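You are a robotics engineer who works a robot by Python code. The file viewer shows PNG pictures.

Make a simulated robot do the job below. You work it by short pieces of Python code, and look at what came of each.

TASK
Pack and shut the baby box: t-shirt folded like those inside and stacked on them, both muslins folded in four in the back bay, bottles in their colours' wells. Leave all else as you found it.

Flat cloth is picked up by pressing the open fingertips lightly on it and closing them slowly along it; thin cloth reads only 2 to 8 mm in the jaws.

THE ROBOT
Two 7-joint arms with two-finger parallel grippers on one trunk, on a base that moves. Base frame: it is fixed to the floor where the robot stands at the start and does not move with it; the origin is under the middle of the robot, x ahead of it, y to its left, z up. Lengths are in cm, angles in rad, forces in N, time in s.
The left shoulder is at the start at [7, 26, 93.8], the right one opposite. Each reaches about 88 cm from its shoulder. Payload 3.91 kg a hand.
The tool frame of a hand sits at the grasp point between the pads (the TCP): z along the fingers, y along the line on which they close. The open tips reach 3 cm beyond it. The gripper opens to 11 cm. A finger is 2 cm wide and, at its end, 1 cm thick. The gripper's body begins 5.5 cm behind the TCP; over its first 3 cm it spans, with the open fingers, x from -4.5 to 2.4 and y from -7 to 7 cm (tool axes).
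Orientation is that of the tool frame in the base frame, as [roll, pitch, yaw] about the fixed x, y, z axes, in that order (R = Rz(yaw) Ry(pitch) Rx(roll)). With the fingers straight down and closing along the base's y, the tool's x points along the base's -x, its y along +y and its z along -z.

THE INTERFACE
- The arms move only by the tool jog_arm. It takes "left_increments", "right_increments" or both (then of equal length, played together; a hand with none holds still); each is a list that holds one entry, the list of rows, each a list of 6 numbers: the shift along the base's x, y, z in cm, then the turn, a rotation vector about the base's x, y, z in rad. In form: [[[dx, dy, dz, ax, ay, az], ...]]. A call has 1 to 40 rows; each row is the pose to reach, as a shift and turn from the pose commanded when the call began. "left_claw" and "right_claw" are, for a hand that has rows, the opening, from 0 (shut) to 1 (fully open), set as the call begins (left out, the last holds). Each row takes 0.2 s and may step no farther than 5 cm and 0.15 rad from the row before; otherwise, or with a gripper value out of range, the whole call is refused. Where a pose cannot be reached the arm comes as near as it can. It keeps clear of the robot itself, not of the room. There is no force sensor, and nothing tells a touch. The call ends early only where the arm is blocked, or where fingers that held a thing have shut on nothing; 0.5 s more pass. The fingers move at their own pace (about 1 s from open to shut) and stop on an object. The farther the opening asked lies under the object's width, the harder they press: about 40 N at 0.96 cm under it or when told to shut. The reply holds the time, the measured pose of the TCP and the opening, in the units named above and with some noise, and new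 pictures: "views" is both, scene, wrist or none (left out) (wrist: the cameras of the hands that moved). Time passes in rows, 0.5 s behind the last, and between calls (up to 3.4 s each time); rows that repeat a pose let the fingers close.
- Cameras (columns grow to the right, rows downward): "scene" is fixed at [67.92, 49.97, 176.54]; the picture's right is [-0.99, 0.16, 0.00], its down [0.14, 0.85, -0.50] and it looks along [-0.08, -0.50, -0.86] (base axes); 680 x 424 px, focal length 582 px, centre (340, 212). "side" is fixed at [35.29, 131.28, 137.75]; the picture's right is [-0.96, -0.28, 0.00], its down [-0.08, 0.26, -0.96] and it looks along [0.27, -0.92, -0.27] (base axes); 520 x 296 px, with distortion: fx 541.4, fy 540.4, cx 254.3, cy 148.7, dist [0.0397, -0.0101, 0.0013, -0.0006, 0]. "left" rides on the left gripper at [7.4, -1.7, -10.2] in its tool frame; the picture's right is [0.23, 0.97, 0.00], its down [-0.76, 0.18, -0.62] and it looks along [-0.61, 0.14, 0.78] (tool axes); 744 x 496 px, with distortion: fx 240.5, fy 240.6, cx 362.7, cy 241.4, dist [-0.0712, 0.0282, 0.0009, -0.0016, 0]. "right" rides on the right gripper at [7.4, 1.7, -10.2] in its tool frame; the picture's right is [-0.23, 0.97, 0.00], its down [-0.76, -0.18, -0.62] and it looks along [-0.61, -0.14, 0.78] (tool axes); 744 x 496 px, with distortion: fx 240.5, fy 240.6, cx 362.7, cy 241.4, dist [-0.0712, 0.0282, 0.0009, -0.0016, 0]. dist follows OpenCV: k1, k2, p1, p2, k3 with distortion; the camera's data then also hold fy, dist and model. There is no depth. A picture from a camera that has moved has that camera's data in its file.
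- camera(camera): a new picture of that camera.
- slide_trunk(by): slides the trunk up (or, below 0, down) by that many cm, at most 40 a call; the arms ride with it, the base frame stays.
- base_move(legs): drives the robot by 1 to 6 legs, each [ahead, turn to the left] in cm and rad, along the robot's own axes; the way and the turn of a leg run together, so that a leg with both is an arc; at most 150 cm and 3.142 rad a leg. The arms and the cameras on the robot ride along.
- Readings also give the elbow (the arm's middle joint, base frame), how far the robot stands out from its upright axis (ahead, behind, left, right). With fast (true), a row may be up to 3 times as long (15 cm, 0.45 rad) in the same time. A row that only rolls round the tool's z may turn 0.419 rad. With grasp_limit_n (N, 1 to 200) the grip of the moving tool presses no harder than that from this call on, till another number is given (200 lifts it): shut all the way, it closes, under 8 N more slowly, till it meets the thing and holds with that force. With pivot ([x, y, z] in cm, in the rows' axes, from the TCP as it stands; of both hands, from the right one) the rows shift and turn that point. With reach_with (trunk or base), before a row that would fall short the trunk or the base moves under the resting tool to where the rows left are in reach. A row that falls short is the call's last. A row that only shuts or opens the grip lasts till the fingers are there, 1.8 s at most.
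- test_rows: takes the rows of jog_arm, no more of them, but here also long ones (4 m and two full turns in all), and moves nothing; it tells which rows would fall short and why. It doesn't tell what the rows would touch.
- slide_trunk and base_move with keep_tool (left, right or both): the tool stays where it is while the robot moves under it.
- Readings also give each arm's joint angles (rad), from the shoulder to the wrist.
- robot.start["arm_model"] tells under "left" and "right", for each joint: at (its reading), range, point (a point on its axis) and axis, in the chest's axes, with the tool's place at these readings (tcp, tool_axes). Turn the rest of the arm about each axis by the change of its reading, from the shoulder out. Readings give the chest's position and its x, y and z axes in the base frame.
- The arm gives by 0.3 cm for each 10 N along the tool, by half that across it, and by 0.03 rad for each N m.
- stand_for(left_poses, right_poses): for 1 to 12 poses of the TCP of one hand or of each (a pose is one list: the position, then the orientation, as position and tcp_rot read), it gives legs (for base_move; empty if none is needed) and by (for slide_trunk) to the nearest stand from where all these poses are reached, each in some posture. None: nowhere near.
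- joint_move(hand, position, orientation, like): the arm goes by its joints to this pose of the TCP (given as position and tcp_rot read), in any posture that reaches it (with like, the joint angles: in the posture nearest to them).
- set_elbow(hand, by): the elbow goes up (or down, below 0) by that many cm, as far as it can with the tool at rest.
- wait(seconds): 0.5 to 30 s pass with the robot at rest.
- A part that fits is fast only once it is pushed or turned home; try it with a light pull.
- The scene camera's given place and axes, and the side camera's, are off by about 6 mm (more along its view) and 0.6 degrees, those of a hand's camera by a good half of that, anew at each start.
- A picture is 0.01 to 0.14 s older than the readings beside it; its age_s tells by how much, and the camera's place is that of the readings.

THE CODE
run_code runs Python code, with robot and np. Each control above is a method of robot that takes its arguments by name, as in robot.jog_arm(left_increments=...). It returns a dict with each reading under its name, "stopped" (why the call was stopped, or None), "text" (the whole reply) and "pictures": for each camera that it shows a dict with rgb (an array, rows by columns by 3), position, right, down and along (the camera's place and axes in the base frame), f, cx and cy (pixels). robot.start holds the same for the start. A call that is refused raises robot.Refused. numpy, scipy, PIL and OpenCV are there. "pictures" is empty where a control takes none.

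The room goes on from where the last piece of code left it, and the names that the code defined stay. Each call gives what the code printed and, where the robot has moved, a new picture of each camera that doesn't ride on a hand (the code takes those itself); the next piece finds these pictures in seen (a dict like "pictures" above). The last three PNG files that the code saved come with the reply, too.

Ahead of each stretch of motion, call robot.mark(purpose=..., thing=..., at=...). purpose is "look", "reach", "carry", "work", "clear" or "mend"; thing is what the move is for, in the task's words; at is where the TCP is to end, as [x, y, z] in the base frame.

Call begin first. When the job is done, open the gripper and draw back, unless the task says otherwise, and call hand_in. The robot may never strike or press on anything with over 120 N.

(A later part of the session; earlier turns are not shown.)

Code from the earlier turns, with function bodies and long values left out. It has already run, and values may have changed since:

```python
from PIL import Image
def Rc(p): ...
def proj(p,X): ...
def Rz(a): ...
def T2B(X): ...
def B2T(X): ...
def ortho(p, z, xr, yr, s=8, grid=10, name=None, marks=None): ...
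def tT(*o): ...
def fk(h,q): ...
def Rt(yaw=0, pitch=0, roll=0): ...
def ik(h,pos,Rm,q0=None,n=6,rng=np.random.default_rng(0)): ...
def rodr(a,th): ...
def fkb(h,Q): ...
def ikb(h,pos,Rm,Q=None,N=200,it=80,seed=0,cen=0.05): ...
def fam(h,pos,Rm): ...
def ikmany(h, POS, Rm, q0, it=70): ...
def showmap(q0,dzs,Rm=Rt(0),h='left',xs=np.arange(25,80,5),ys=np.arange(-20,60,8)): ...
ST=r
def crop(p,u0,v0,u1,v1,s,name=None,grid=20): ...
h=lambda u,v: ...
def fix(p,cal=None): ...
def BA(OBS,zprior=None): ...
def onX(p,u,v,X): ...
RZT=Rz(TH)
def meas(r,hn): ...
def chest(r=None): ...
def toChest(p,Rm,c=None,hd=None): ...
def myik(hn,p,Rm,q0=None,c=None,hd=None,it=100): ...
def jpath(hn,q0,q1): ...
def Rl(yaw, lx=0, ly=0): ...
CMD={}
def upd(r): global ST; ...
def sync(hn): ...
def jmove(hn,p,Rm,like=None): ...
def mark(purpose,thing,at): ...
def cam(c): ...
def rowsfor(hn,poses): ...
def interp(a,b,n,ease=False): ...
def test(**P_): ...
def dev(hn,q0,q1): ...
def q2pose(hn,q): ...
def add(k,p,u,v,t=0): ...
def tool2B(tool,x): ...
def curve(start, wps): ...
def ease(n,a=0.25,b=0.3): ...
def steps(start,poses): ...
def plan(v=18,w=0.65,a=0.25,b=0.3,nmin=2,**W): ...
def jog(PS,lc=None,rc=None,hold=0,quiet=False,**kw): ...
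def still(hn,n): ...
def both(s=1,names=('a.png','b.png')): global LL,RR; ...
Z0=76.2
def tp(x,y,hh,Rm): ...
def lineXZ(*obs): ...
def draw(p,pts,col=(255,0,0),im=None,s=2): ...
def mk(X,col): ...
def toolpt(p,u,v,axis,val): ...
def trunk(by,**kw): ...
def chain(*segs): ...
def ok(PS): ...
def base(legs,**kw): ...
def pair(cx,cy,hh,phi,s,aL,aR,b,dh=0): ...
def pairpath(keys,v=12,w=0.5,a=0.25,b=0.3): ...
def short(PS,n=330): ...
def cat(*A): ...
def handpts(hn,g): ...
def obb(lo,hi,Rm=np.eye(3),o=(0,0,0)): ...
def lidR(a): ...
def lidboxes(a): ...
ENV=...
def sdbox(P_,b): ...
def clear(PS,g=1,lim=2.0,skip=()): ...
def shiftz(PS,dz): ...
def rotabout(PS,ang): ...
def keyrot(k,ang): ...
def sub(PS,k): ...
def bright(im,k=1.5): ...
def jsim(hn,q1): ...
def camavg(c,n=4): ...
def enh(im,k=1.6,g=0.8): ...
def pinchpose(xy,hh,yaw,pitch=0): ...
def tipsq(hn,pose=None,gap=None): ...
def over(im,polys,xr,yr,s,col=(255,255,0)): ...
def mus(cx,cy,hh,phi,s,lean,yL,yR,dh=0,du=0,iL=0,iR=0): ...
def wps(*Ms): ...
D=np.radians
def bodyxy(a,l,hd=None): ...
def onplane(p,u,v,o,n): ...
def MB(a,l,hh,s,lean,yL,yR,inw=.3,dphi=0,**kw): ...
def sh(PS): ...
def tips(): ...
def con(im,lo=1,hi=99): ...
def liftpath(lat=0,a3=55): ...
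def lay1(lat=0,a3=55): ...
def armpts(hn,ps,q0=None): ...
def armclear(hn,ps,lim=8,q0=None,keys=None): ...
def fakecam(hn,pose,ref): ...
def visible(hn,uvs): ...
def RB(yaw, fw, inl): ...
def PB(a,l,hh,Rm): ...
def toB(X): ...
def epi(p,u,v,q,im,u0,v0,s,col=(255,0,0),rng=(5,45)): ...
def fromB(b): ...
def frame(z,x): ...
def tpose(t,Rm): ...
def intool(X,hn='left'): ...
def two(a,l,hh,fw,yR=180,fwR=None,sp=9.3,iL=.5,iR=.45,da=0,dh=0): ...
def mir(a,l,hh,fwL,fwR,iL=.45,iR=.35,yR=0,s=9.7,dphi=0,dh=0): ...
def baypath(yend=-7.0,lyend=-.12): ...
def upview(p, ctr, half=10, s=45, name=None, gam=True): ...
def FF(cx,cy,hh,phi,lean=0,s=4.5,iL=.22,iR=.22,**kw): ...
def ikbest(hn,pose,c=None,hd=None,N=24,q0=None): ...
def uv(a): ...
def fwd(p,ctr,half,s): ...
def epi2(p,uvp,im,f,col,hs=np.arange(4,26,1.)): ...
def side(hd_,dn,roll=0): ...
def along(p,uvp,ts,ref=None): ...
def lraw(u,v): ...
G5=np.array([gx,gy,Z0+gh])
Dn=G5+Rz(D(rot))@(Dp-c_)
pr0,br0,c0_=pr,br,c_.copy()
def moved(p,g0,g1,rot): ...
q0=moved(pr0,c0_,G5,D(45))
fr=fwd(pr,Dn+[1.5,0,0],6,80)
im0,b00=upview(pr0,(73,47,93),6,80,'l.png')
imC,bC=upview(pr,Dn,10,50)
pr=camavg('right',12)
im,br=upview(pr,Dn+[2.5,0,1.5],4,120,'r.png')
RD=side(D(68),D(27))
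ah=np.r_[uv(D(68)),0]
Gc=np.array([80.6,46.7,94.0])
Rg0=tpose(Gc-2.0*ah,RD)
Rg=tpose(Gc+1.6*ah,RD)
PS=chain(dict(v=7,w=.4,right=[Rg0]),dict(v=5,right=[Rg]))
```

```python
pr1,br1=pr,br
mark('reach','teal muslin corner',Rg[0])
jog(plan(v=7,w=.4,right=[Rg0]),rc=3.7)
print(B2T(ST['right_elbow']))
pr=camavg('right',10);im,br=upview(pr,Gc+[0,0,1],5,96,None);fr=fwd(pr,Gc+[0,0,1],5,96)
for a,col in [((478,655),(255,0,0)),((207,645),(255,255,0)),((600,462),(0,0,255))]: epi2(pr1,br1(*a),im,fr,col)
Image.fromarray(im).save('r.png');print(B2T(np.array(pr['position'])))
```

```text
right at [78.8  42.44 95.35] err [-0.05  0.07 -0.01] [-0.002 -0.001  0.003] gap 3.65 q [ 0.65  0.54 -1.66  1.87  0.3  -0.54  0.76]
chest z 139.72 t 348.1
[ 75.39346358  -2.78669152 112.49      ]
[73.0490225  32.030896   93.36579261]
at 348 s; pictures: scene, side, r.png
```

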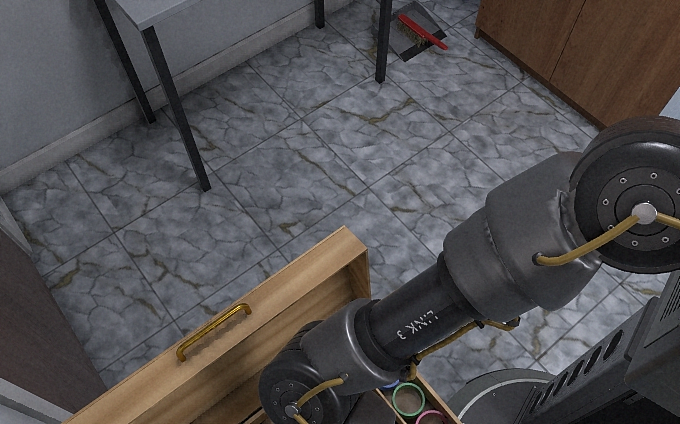

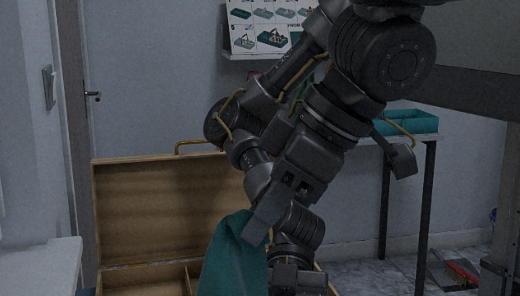

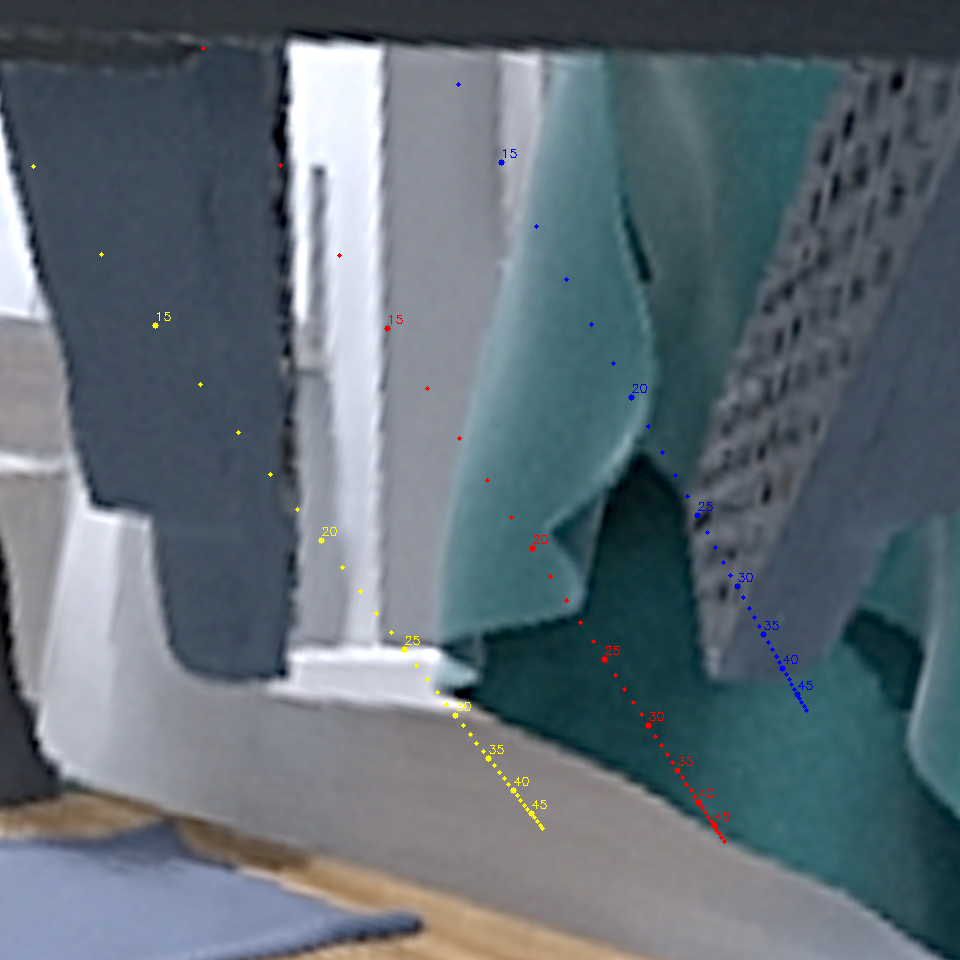

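```python
for nm,a,b in [('D',(478,655),(582,608)),('bulge',(265,665),(442,635)),('bulge2',(207,645),(440,682)),('B',(600,462),(640,455)),('edge',(590,420),(655,365)),('notch',(455,605),(552,528))]:
    X,e=tT((pr1,*br1(*a)),(pr,*br(*b)));print(nm,X,e,'in tool',(RD.T@(X-CMD['right'][0])).round(1))
```

```text
D [81.5 46.3 93.6] [0.05, 0.05] in tool [-0.5 -1.   4.9]
bulge [80.8 48.2 93.4] [0.08, 0.08] in tool [-1.   0.4  6.4]
bulge2 [82.5 51.7 92.7] [0.06, 0.06] in tool [-2.2  0.1 10.1]
B [81.7 45.2 95.2] [0.1, 0.1] in tool [-1.5 -1.6  3.4]
edge [81.  44.3 95.8] [0.13, 0.13] in tool [-1.6 -1.3  2.1]
notch [80.5 45.2 94.4] [0.1, 0.1] in tool [-0.6 -0.5  3.3]
at 348 s; pictures: none, as the robot has not moved
```

```python
F_=dict(D=(81.5,46.3,93.6),bulge=(80.8,48.2,93.4),B=(81.7,45.2,95.2),edge=(81,44.3,95.8),notch=(80.5,45.2,94.4))
for dn in (27,15,8):
    RD=side(D(72),D(dn));t=np.array([81.5,48.0,94.])
    p_=tpose(t,RD)[0];t=t+RD[:,0]*((RD.T@(np.array(F_['B'])-p_))[0]+1.05)
    Rg=tpose(t,RD);print(dn,t.round(2),{k:(RD.T@(np.array(v)-Rg[0])).round(1).tolist() for k,v in F_.items()})
    PS=plan(v=5,w=.3,right=[Rg]);print(len(PS['right']),sh(PS));armclear('right',PS['right'],lim=12)
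```

```text
27 [81.34 47.5  92.96] {'D': [-0.1, -0.5, 1.7], 'bulge': [-0.6, 0.7, 3.2], 'B': [-1.1, -1.1, 0.1], 'edge': [-1.1, -0.7, -1.1], 'notch': [-0.2, 0.1, 0.2]}
5 OK
arm right {'lid top': (8.4, 1, 5), 'handle': (9.2, 1, 5)} elbow end [ 75.8  -0.8 112.2] q [ 0.66  0.49 -1.58  1.75  0.15 -0.43  0.8 ]
15 [81.45 47.86 93.46] {'D': [0.2, -0.5, 1.5], 'bulge': [0.0, 0.7, 3.1], 'B': [-1.0, -1.1, 0.2], 'edge': [-1.4, -0.7, -1.0], 'notch': [-0.2, 0.1, 0.0]}
5 OK
arm right {'lid top': (8.2, 1, 5), 'handle': (9.1, 1, 5)} elbow end [ 73.4  -1.  110.2] q [ 0.57  0.48 -1.58  1.65  0.35 -0.17  0.69]
8 [81.49 47.97 93.78] {'D': [0.4, -0.5, 1.5], 'bulge': [0.4, 0.7, 3.1], 'B': [-1.1, -1.1, 0.3], 'edge': [-1.5, -0.7, -0.9], 'notch': [-0.2, 0.1, 0.0]}
8 OK
arm right {'lid top': (7.8, 3, 5), 'handle': (8.9, 1, 5)} elbow end [ 71.5  -0.7 108.9] q [ 0.51  0.45 -1.54  1.57  0.41 -0.    0.66]
at 348 s; pictures: scene, side
```

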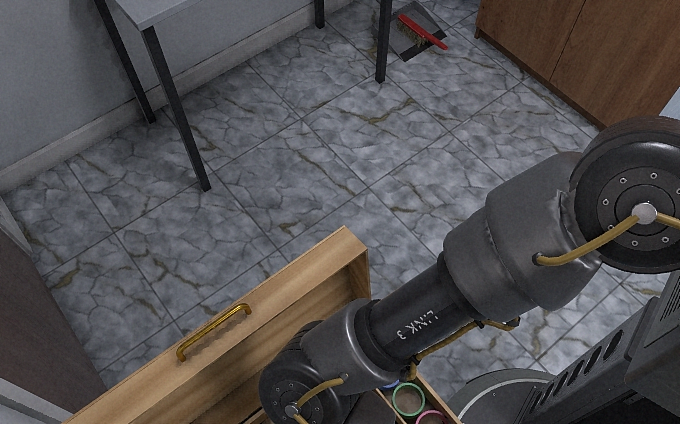

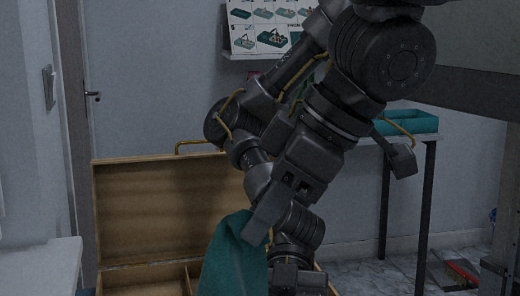

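```python
RD=side(D(72),D(16));Rg=tpose(np.array([81.5,48.0,93.35]),RD)
pr2,br2=pr,br
jog(plan(v=5,w=.3,right=[Rg]))
pr=camavg('right',10);im,br=upview(pr,np.array([81.3,46.3,94.3]),4,120,'r.png')
```

```text
right at [80.55 45.32 94.24] err [-0.06  0.06  0.06] [-0.004 -0.001 -0.002] gap 3.65 q [ 0.63  0.47 -1.67  1.65  0.39 -0.21  0.74]
chest z 139.85 t 349.4
at 349 s; pictures: scene, side, r.png
```

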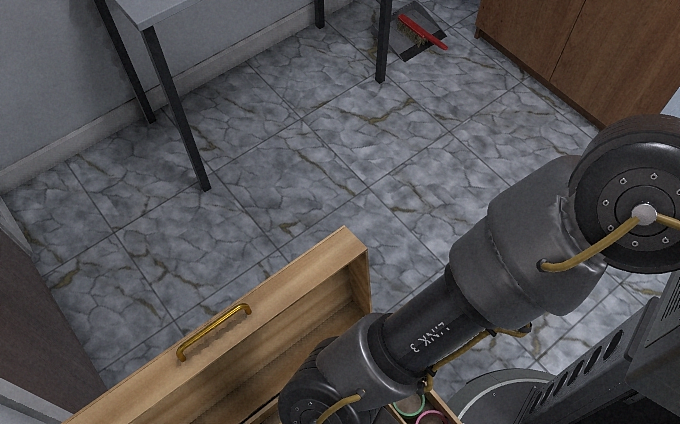

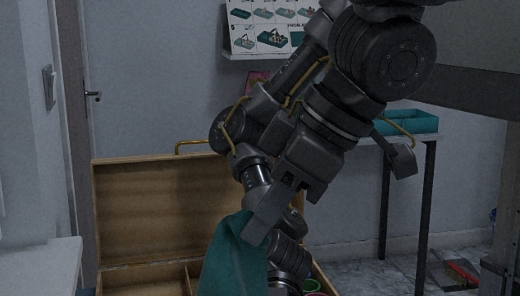

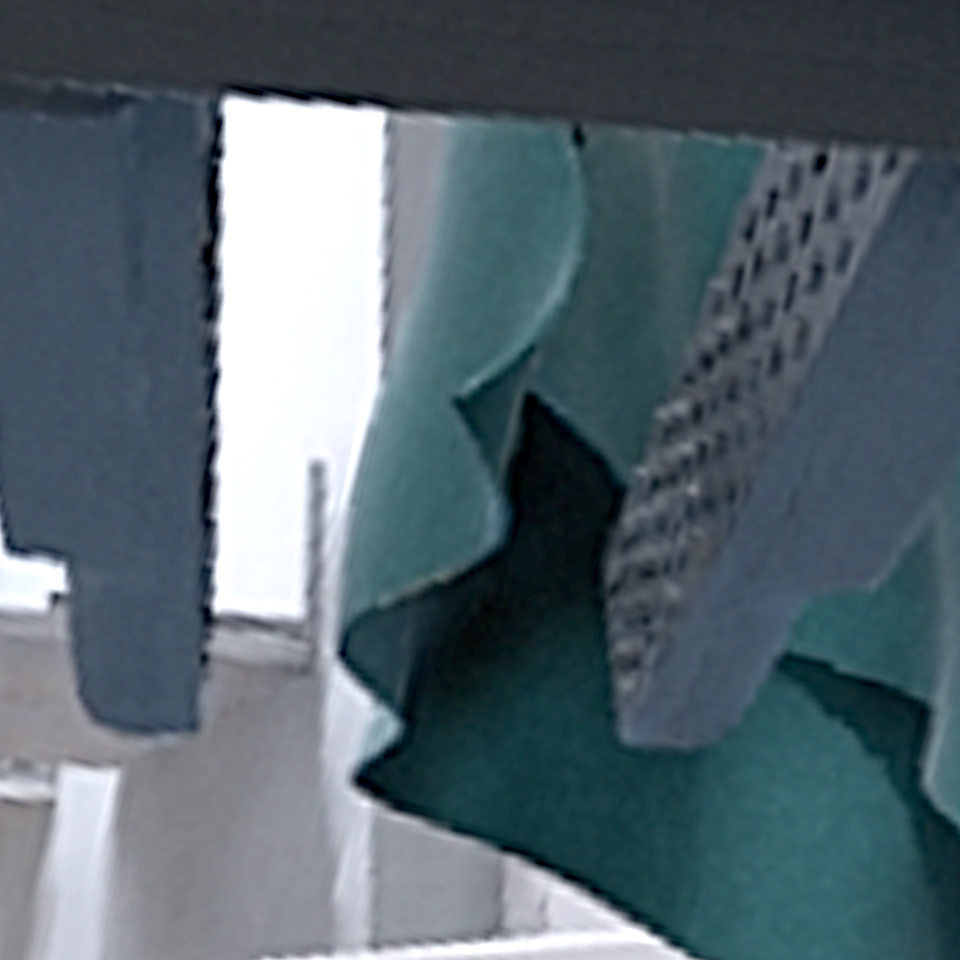

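```python
for nm,a,b in [('D',(582,608),(505,530)),('bulge',(442,635),(342,655)),('B',(640,455),(528,392)),('notch',(552,528),(455,402))]:
    X,e=tT((pr2,*br2(*a)),(pr,*br(*b)));print(nm,X,e,'in tool',(RD.T@(X-CMD['right'][0])).round(1))
jog(dict(right=[CMD['right']]),rc=0,grasp_limit_n=25)
pr=camavg('right',8);im,br=upview(pr,np.array([81.3,46.3,94.3]),4,120,'r.png')
```

```text
D [81.2 45.6 93.7] [0.0, 0.0] in tool [ 0.3 -0.5  0.6]
bulge [81.3 49.1 93.4] [0.05, 0.05] in tool [-0.3  0.5  3.9]
B [81.9 46.1 95.2] [0.24, 0.24] in tool [-1.3 -1.   0.9]
notch [80.4 45.  94.4] [0.02, 0.02] in tool [-0.1  0.1 -0.4]
right at [80.51 45.31 94.15] err [-0.1   0.05 -0.03] [-0.004 -0.001 -0.002] gap 0.19 q [ 0.63  0.47 -1.67  1.65  0.39 -0.21  0.74]
chest z 139.85 t 351.6
at 352 s; pictures: scene, side, r.png
```

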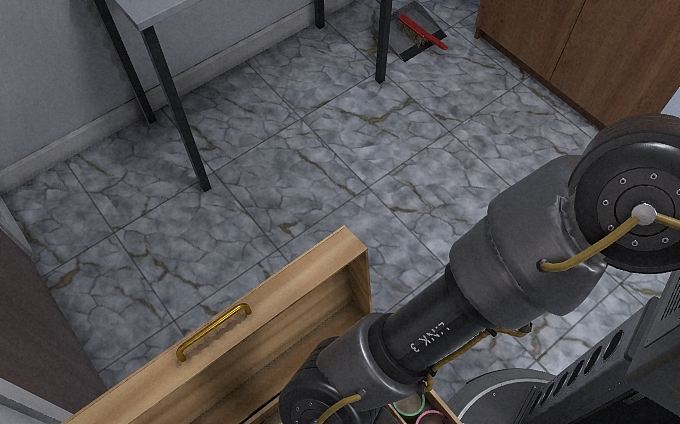

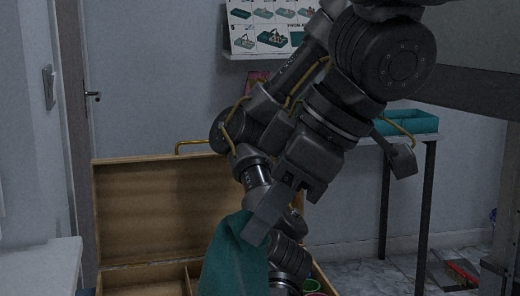

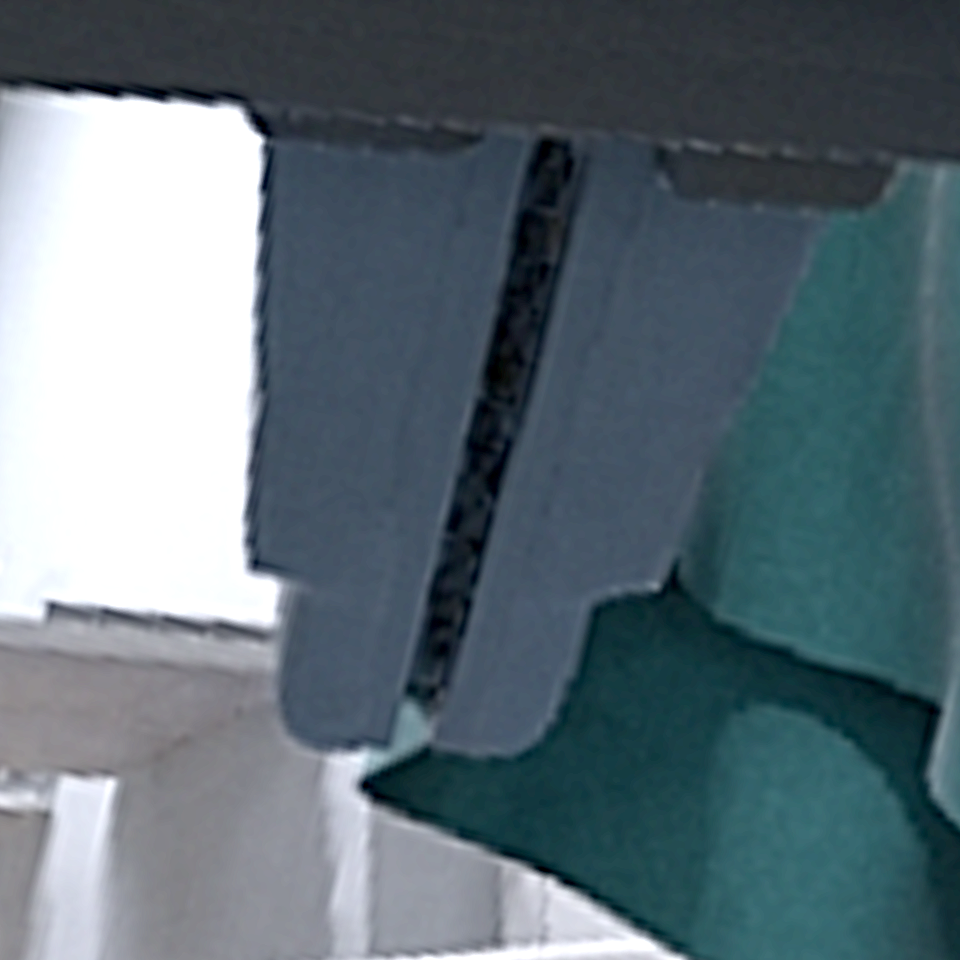

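```python
def HG(a,l,hh,dphi,lean,s=10.6,iL=.45,iR=.3,yL=-80,yR=90):
    c=bodyxy(a,l);return mus(c[0],c[1],hh,chest()[1]+dphi,s,lean,D(yL),D(yR),iL=iL,iR=iR)
def spread(PS):
    d=[np.linalg.norm((a[0]+3*a[1][:,2])-(b[0]+3*b[1][:,2])) for a,b in zip(PS['left'],PS['right'])];return round(min(d),1),round(max(d),1)
Mid=dict(left=tp(86,53,35,side(D(-45),D(58))),right=tp(85,39.5,20.5,side(D(80),D(42))))
H1=HG(54,-2,27.5,-.2,.3)
PS=plan(v=11,w=.6,**wps(Mid,H1));print(len(PS['left']),sh(PS),spread(PS));clear(PS,.2,lim=3);armclear('right',PS['right']);armclear('left',PS['left'])
T1=[HG(52,-1.6,22.5,-.2,.3),HG(44,0,12.5,-.2,.3),HG(36,1.6,4.5,-.2,.3),HG(32,2.4,1.8,-.2,.3)]
PS=chain(dict(v=11,w=.6,**wps(Mid,H1)),dict(v=11,w=.6,**wps(*T1)));print(len(PS['left']),sh(PS));clear(PS,.2,lim=3);armclear('right',PS['right']);armclear('left',PS['left'])
```

```text
14 OK (np.float64(19.6), np.float64(21.2))
clear: {}
arm right {} elbow end [ 88.1   1.9 134.4] q [ 1.42  0.52 -1.69  2.   -1.16 -0.52  1.62]
arm left {} elbow end [ 62.4  83.2 133.6] q [ 1.4   0.55 -1.68  1.74 -0.85 -0.17  1.13]
36 OK
clear: {}
arm right {} elbow end [ 73.7  -1.2 110.7] q [ 0.61  0.48 -1.91  1.86 -0.04 -1.12  0.63]
arm left {} elbow end [ 44.1  83.  113.4] q [ 0.54  0.71 -1.58  1.77 -0.3  -0.54  0.41]
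at 352 s; pictures: scene, side
```

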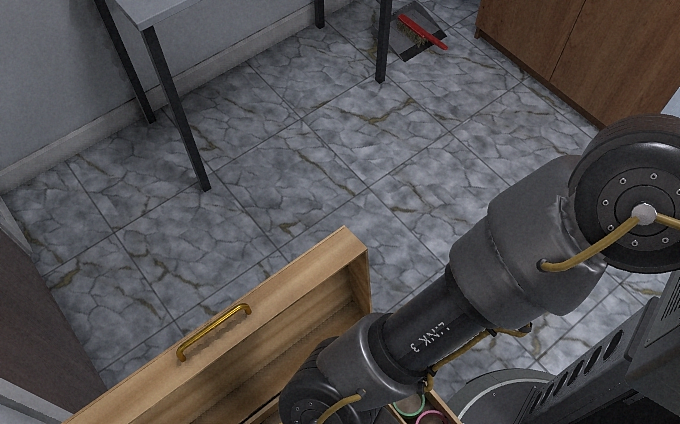

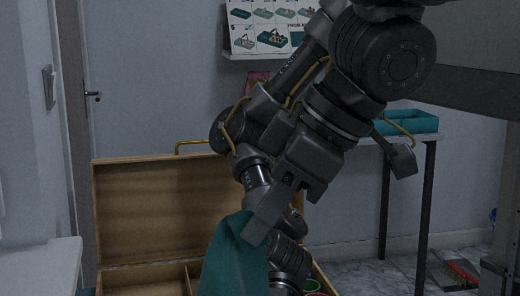

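```python
mark('work','teal muslin',H1['right'][0])
jog(plan(v=11,w=.6,**wps(Mid,H1)))
pl=camavg('left',2);pl=camavg('left',4);pr=camavg('right',4)
def raw2(pl,pr,name='lr.png'):
    a=enh(np.asarray(pl['rgb'])[::-1,::-1][160:].copy());b=enh(np.asarray(pr['rgb'])[::-1,::-1][160:].copy())
    Image.fromarray(np.vstack([a,b])).resize((1116,1008),Image.LANCZOS).save(name)
raw2(pl,pr)
```

```text
left at [ 86.77  55.97 106.24] err [ 0.05  0.06 -0.04] [-0.004 -0.     0.004] gap 0.19 q [ 1.43  0.55 -1.74  1.74 -0.81 -0.16  1.15]
right at [ 89.01  32.71 106.43] err [-0.03 -0.02 -0.01] [ 0.    -0.002 -0.001] gap 0.19 q [ 1.5   0.51 -1.8   2.01 -1.07 -0.5   1.64]
chest z 139.82 t 354.9
at 358 s; pictures: scene, side, lr.png
```

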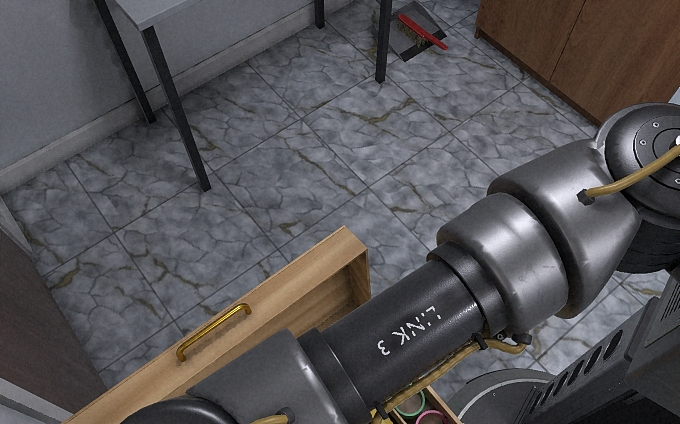

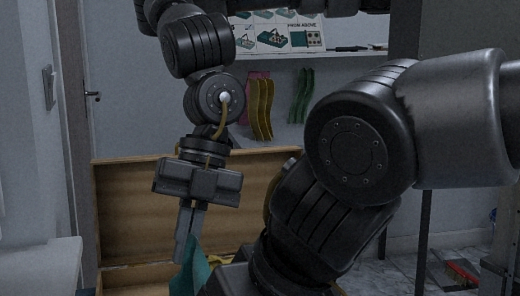

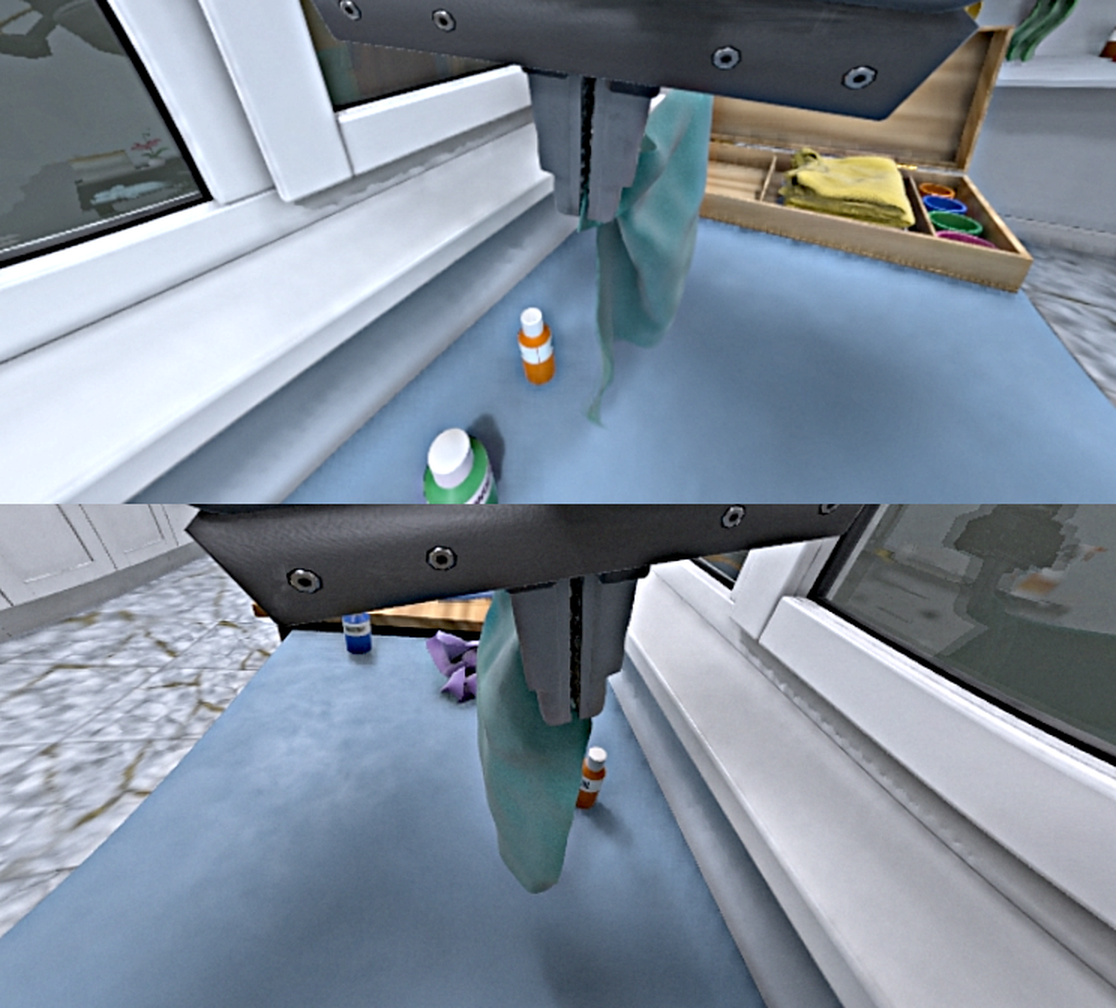

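```python
def HG(a,l,hh,dphi,lean,s=10.6,iL=.45,iR=.3,yL=-80,yR=90,dh=0):
    c=bodyxy(a,l);return mus(c[0],c[1],hh,chest()[1]+dphi,s,lean,D(yL),D(yR),iL=iL,iR=iR,dh=dh)
T1=[HG(52.5,-1.7,22.5,-.2,.3,s=10.8,dh=1,iL=.35,iR=.4),HG(44,0,12.5,-.2,.3,s=10.8,dh=1,iL=.3,iR=.4),HG(36,1.6,5,-.2,.3,s=10.8,dh=1,iL=.3,iR=.4),HG(31.5,2.5,2.2,-.2,.35,s=10.8,dh=.5,iL=.3,iR=.4)]
PS=plan(v=11,w=.6,**wps(*T1));s_=sh(PS);print(len(PS['left']),s_);clear(PS,.2,lim=3);armclear('right',PS['right'],lim=10)
if s_=='OK':
    mark('work','teal muslin',T1[-1]['right'][0]);jog(PS);print(B2T(ST['right_elbow']))
    pl=camavg('left',3);pr=camavg('right',3);raw2(pl,pr)
    a=ortho(pl,Z0,(60,100),(22,62),s=13,grid=5);b=ortho(pr,Z0,(60,100),(22,62),s=13,grid=5);Image.fromarray(np.hstack([enh(a),enh(b)])).save('o.png')
```

```text
23 OK
clear: {}
arm right {'lid top': (4.6, 23, 5), 'handle': (7.4, 19, 5), 'lid panel': (9.5, 23, 5), 'lid near': (8.5, 23, 5)} elbow end [ 68.6  -4.8 108.5] q [ 0.42  0.54 -1.82  1.85  0.38 -1.    0.17]
left at [63.78 53.38 81.6 ] err [-0.01  0.04  0.01] [-0.004  0.003 -0.003] gap 0.19 q [ 0.83  0.62 -2.06  1.87 -0.09 -0.77  0.59]
right at [66.14 29.94 80.51] err [0.01 0.02 0.01] [ 0.    -0.001  0.008] gap 0.19 q [ 0.67  0.46 -2.17  1.86  0.42 -1.04  0.46]
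chest z 139.74 t 362.9
[ 74.62071153  -0.65529426 111.2       ]
at 363 s; pictures: scene, side, lr.png, o.png
```

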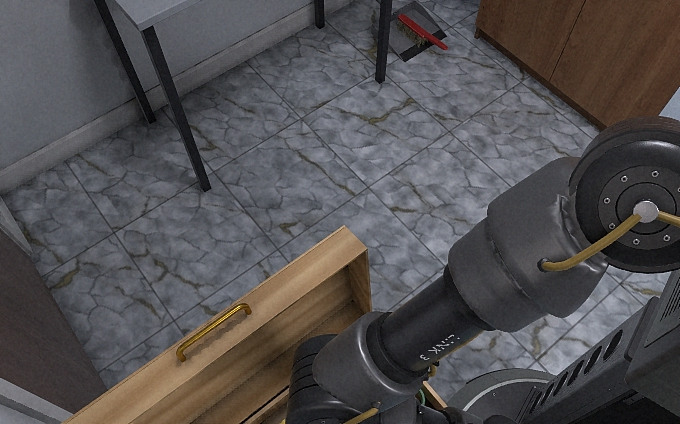

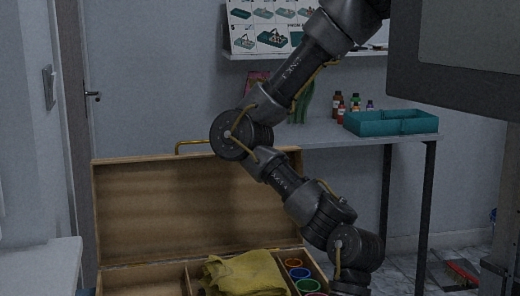

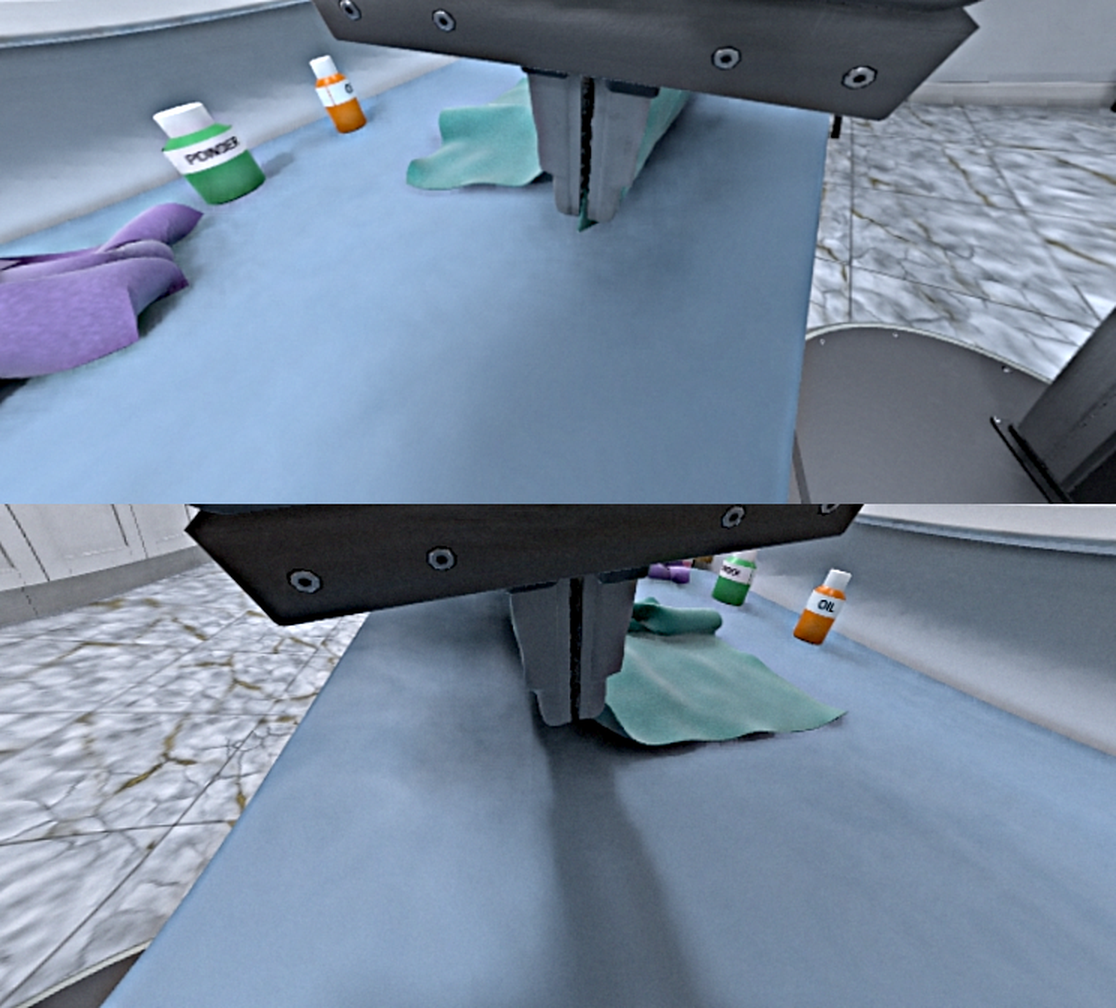

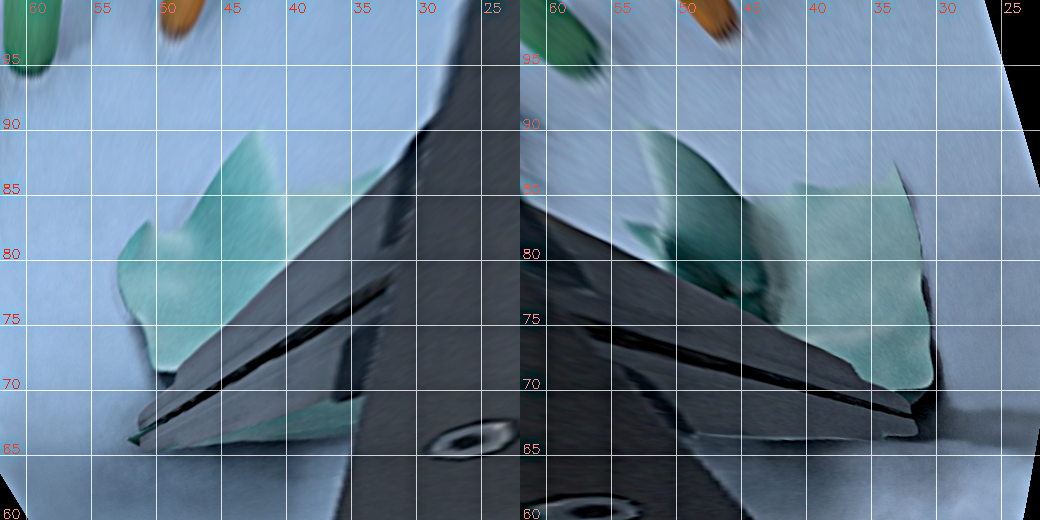

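```python
U1=HG(30.5,2.5,7,-.2,.35,s=11.5,iL=.3,iR=.35)
U2=mus(76,42,15,.1,12,.05,D(-90),D(90),iL=.12,iR=.12)
PS=plan(v=13,w=.6,**wps(U1,U2));s_=sh(PS);print(len(PS['left']),s_);clear(PS,4,lim=3);armclear('right',PS['right'],lim=10)
if s_=='OK':
    mark('clear','teal muslin',U2['right'][0])
    jog({h_:[CMD[h_]] for h_ in CMD},lc=3,rc=3,quiet=True)
    jog(PS,lc=4.5,rc=4.5)
    pl=camavg('left',4);pr=camavg('right',4);raw2(pl,pr)
    def o2(pl,pr,xr,yr,s,z=Z0,grid=5,name='o.png',pa=(),pb=()):
        a=enh(ortho(pl,z,xr,yr,s=s,grid=grid));b=enh(ortho(pr,z,xr,yr,s=s,grid=grid))
        over(a,pa,xr,yr,s);over(b,pb or pa,xr,yr,s);Image.fromarray(np.hstack([a,b])).save(name)
    o2(pl,pr,(58,94),(25,60),17)
```

```text
13 OK
clear: {}
arm right {'lid top': (3.0, 6, 5), 'handle': (6.5, 5, 5), 'lid panel': (7.9, 6, 5), 'lid near': (3.0, 6, 5)} elbow end [ 49.6  16.1 102.8] q [-0.05 -0.23 -0.09  2.03 -0.36 -1.94 -0.96]
left at [74.63 54.33 94.2 ] err [0.02 0.05 0.03] [ 0.001 -0.     0.004] gap 4.48 q [ 1.35  0.36 -1.99  1.81 -1.   -0.32  1.2 ]
right at [77.05 29.7  94.23] err [-0.03  0.02  0.06] [0.002 0.003 0.004] gap 4.48 q [-0.03 -0.09 -0.28  2.03 -0.02 -1.93 -1.08]
chest z 139.85 t 368.1
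at 368 s; pictures: scene, side, lr.png, o.png
```

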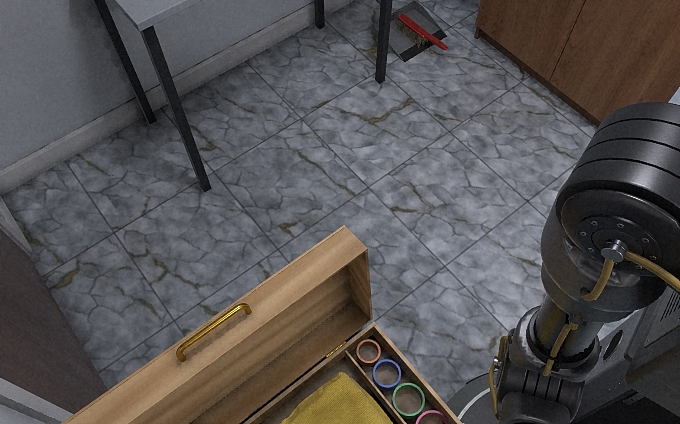

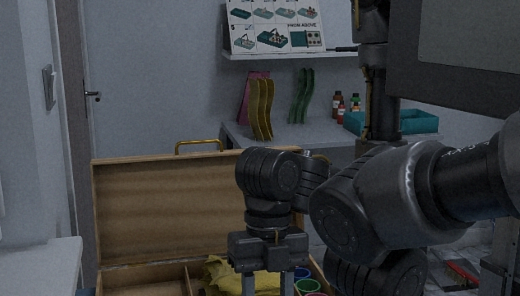

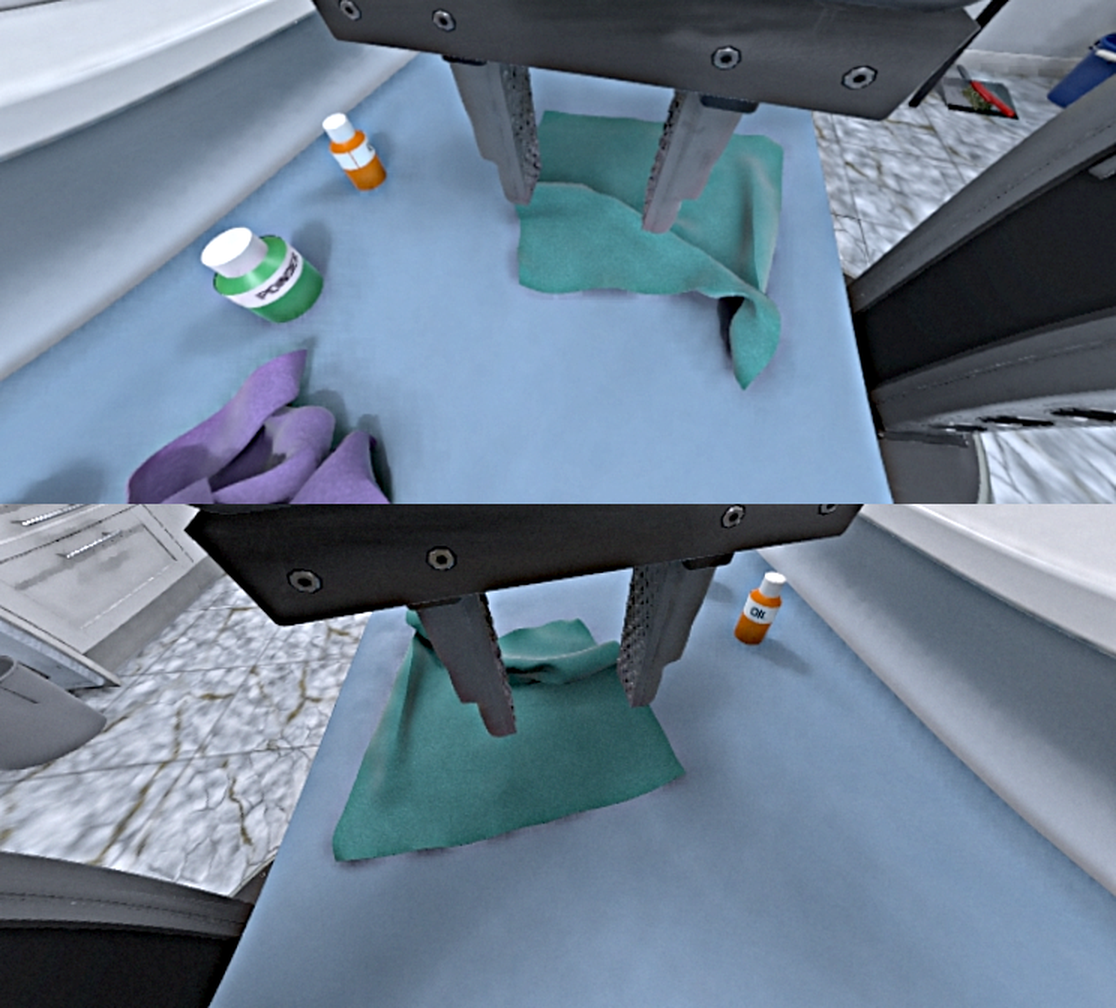

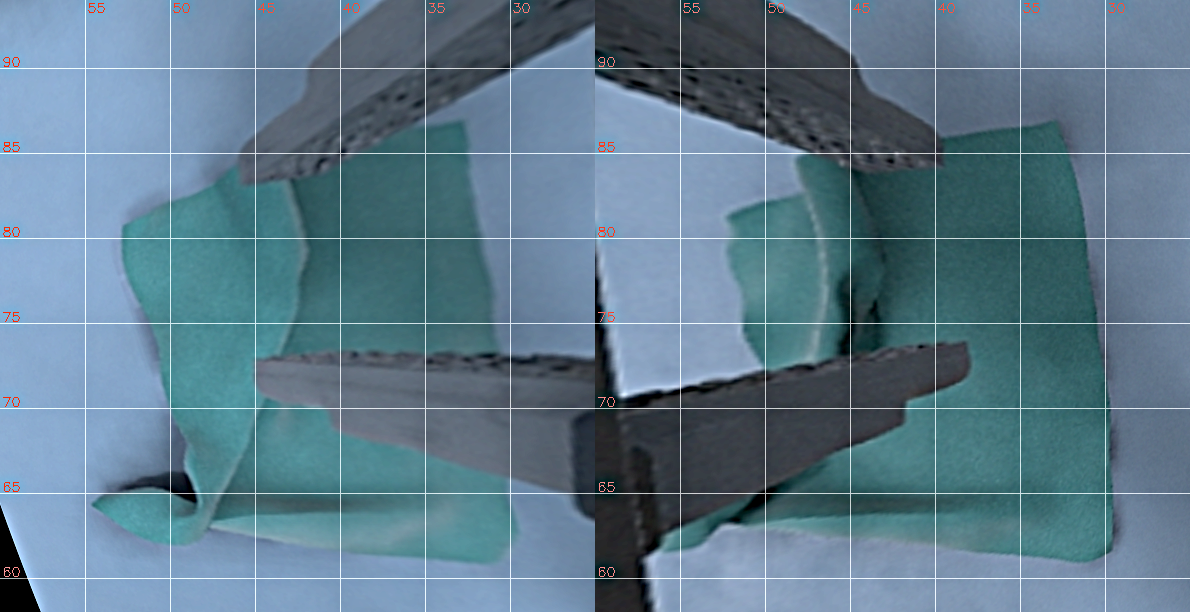

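```python
pl=camavg('left',6);pr=camavg('right',6)
xr,yr,s=(58,90),(27,57),19
o2(pl,pr,xr,yr,s,z=Z0+.1,grid=0)
def oxy(u,v,xr,yr,s):
    W_=int((yr[1]-yr[0])*s);u=u%W_;return np.array([xr[1]-v/s,yr[1]-u/s])
def otri(pl,pr,a,b,xr,yr,s,z=Z0+.1):
    A_=np.r_[oxy(*a,xr,yr,s),z];B_=np.r_[oxy(*b,xr,yr,s),z]
    return tT((pl,*proj(pl,T2B(A_))[0]),(pr,*proj(pr,T2B(B_))[0]))
def Fp(cx,cy,hh,phi,s,iL,iR,lean=0,dh=0,du=0): return mus(cx,cy,hh,phi,s,lean,D(-90),D(90),iL=iL,iR=iR,dh=dh,du=du)
Rm2=Fp(73.2,43,0,.11,10.6,.15,.15)['right']
PS=plan(v=10,right=[Rm2]);print(sh(PS));armclear('right',PS['right'],lim=10)
A_,Q_=armpts('right',PS['right']);print(Q_.round(2))
```

```text
OK
arm right {} elbow end [ 48.9  12.3 102.3] q [-0.09 -0.12 -0.28  1.59  0.04 -1.46 -1.16]
[[-0.03 -0.08 -0.3   2.02 -0.   -1.91 -1.07]
 [-0.04 -0.07 -0.31  1.99  0.02 -1.88 -1.08]
 [-0.05 -0.07 -0.32  1.95  0.04 -1.82 -1.1 ]
 [-0.06 -0.07 -0.32  1.9   0.05 -1.77 -1.11]
 [-0.07 -0.07 -0.32  1.85  0.06 -1.71 -1.12]
 [-0.08 -0.08 -0.32  1.8   0.07 -1.66 -1.14]
 [-0.09 -0.09 -0.31  1.74  0.07 -1.6  -1.15]
 [-0.09 -0.1  -0.3   1.68  0.07 -1.55 -1.16]
 [-0.09 -0.11 -0.29  1.63  0.06 -1.51 -1.16]
 [-0.09 -0.12 -0.28  1.6   0.05 -1.48 -1.16]
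 [-0.09 -0.12 -0.28  1.59  0.04 -1.46 -1.16]]
at 368 s; pictures: scene, side, o.png
```

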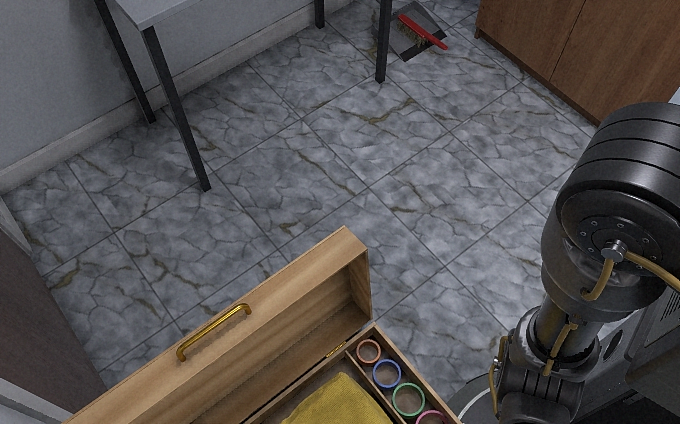

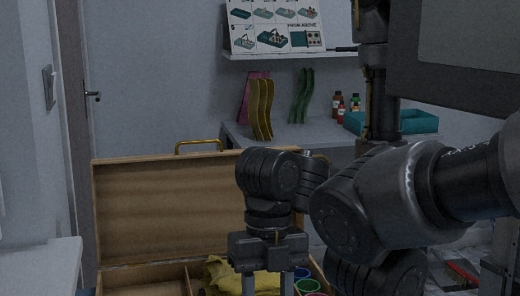

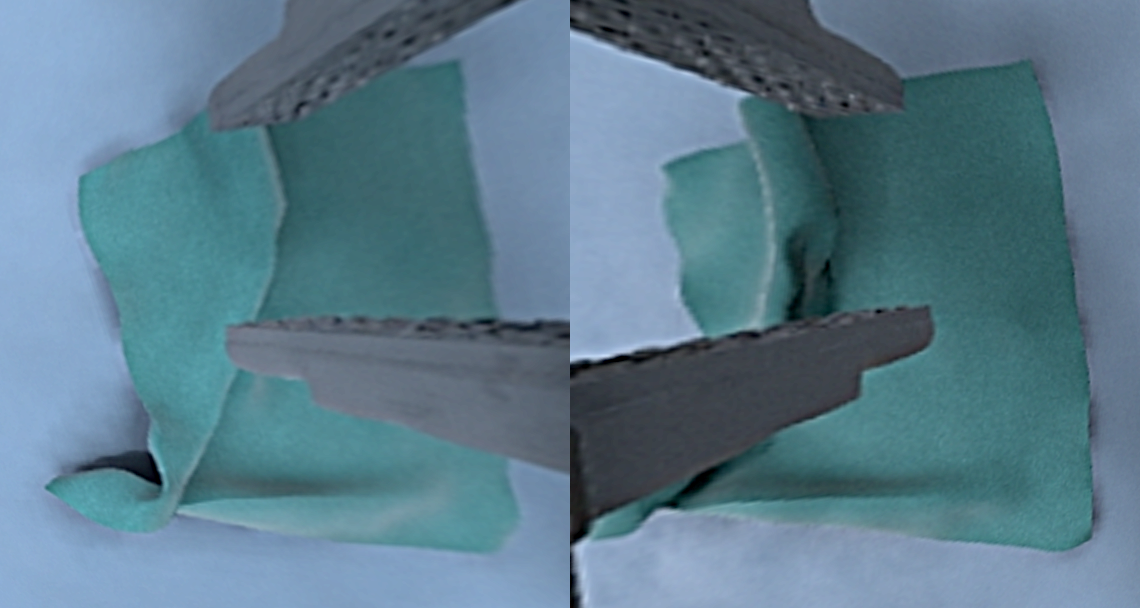

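```python
for nm,a,b in [('C',(460,62),(1031,60)),('D',(518,520),(1092,538)),('D2',(498,552),(1060,551)),('B',(80,177),(663,165)),('ridge',(268,128),(748,140)),('ridge2',(262,300),(762,320)),('kink',(176,512),(655,510))]:
    print(nm,otri(pl,pr,a,b,xr,yr,s))
for a in [(1065,200),(1078,300),(1088,400)]: print(oxy(*a,xr,yr,s).round(1))
for a in [(45,488),(163,488),(147,445),(148,412),(125,360),(115,300),(100,262)]: print(oxy(*a,xr,yr,s).round(1))
```

```text
C (array([86.8, 32.7, 76.3]), [0.04, 0.04])
D (array([62.2, 29.5, 76.3]), [0.43, 0.43])
D2 (array([61.1, 31.1, 76.6]), [0.04, 0.04])
B (array([81.1, 52.6, 75.8]), [0.27, 0.27])
ridge (array([82. , 44.9, 79. ]), [0.09, 0.09])
ridge2 (array([73.7, 44.8, 78.5]), [0.32, 0.32])
kink (array([64.2, 49.3, 79.1]), [0.24, 0.24])
[79.5 30.9]
[74.2 30.3]
[68.9 29.7]
[64.3 54.6]
[64.3 48.4]
[66.6 49.3]
[68.3 49.2]
[71.1 50.4]
[74.2 50.9]
[76.2 51.7]
at 368 s; pictures: none, as the robot has not moved
```

```python
def PP(hn,xy,hh,phi,inw=.1):
    return pinchpose(xy,hh,phi+(D(-90) if hn=='left' else D(90)),inw)
def safe(PS,g=1,lim=2.0,amin=4.5,skip=()):
    s_=sh(PS);n=len(next(iter(PS.values())));print(n,s_);clear(PS,g,lim,skip);good=s_=='OK'
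    for hn,ps in PS.items():
        A,Qs=armpts(hn,ps);best=(99,)
        for i,P in enumerate(A):
            X=np.vstack([np.linspace(P[2],P[3],6),np.linspace(P[3],P[4],8),P[5],P[6]]);rad=np.r_[[6]*6,[5.5]*8,5.5,4.5]
            for k,b in ENV.items():
                d=(sdbox(X,b)-rad).min()
                if d<best[0]: best=(round(float(d),1),k,i+1)
        print(' ',hn,'arm clear',best,'q',Qs[-1].round(2));good&=best[0]>=amin
    return good
M2=np.array([74.35,32.15]);l0=np.array([75.5,49.5])
PS=chain(dict(v=11,w=.5,left=[PP('left',l0+[0,.7],6,.1),PP('left',l0,1.0,.1)],right=[PP('right',M2,6,.11),PP('right',M2,1.0,.11)]),
         dict(v=3,left=[PP('left',l0,-.2,.1)],right=[PP('right',M2,-.25,.11)]))
if safe(PS,4.5):
    mark('work','teal muslin',PS['left'][-1][0]);jog(PS)
    jog(plan(v=4,left=[PP('left',l0+[.2,4.8],-.2,.1)]))
    pl=camavg('left',4);pr=camavg('right',4);raw2(pl,pr);o2(pl,pr,(58,90),(27,61),17,z=Z0+.1)
```

```text
13 OK
clear: {}
  left arm clear (11.7, 'purple', 13) q [ 0.95  0.17 -1.81  1.22 -0.94 -0.39  0.76]
  right arm clear (14.6, 'boxL', 13) q [-0.07 -0.07 -0.36  1.57  0.03 -1.49 -1.06]
left at [75.45 49.82 79.22] err [-0.02  0.02  0.14] [ 0.002 -0.001  0.   ] gap 4.48 q [ 1.07  0.12 -2.08  1.26 -0.81 -0.26  0.94]
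right at [74.32 31.89 79.18] err [-0.06  0.04  0.15] [-0.002  0.     0.003] gap 4.48 q [-0.06 -0.06 -0.36  1.58 -0.05 -1.49 -0.98]
chest z 139.78 t 371.1
left at [75.64 54.48 79.23] err [-0.03 -0.12  0.15] [ 0.    -0.002  0.   ] gap 4.48 q [ 1.1   0.21 -2.1   1.28 -0.76 -0.22  0.88]
chest z 139.77 t 373.0
at 373 s; pictures: scene, side, lr.png, o.png
```

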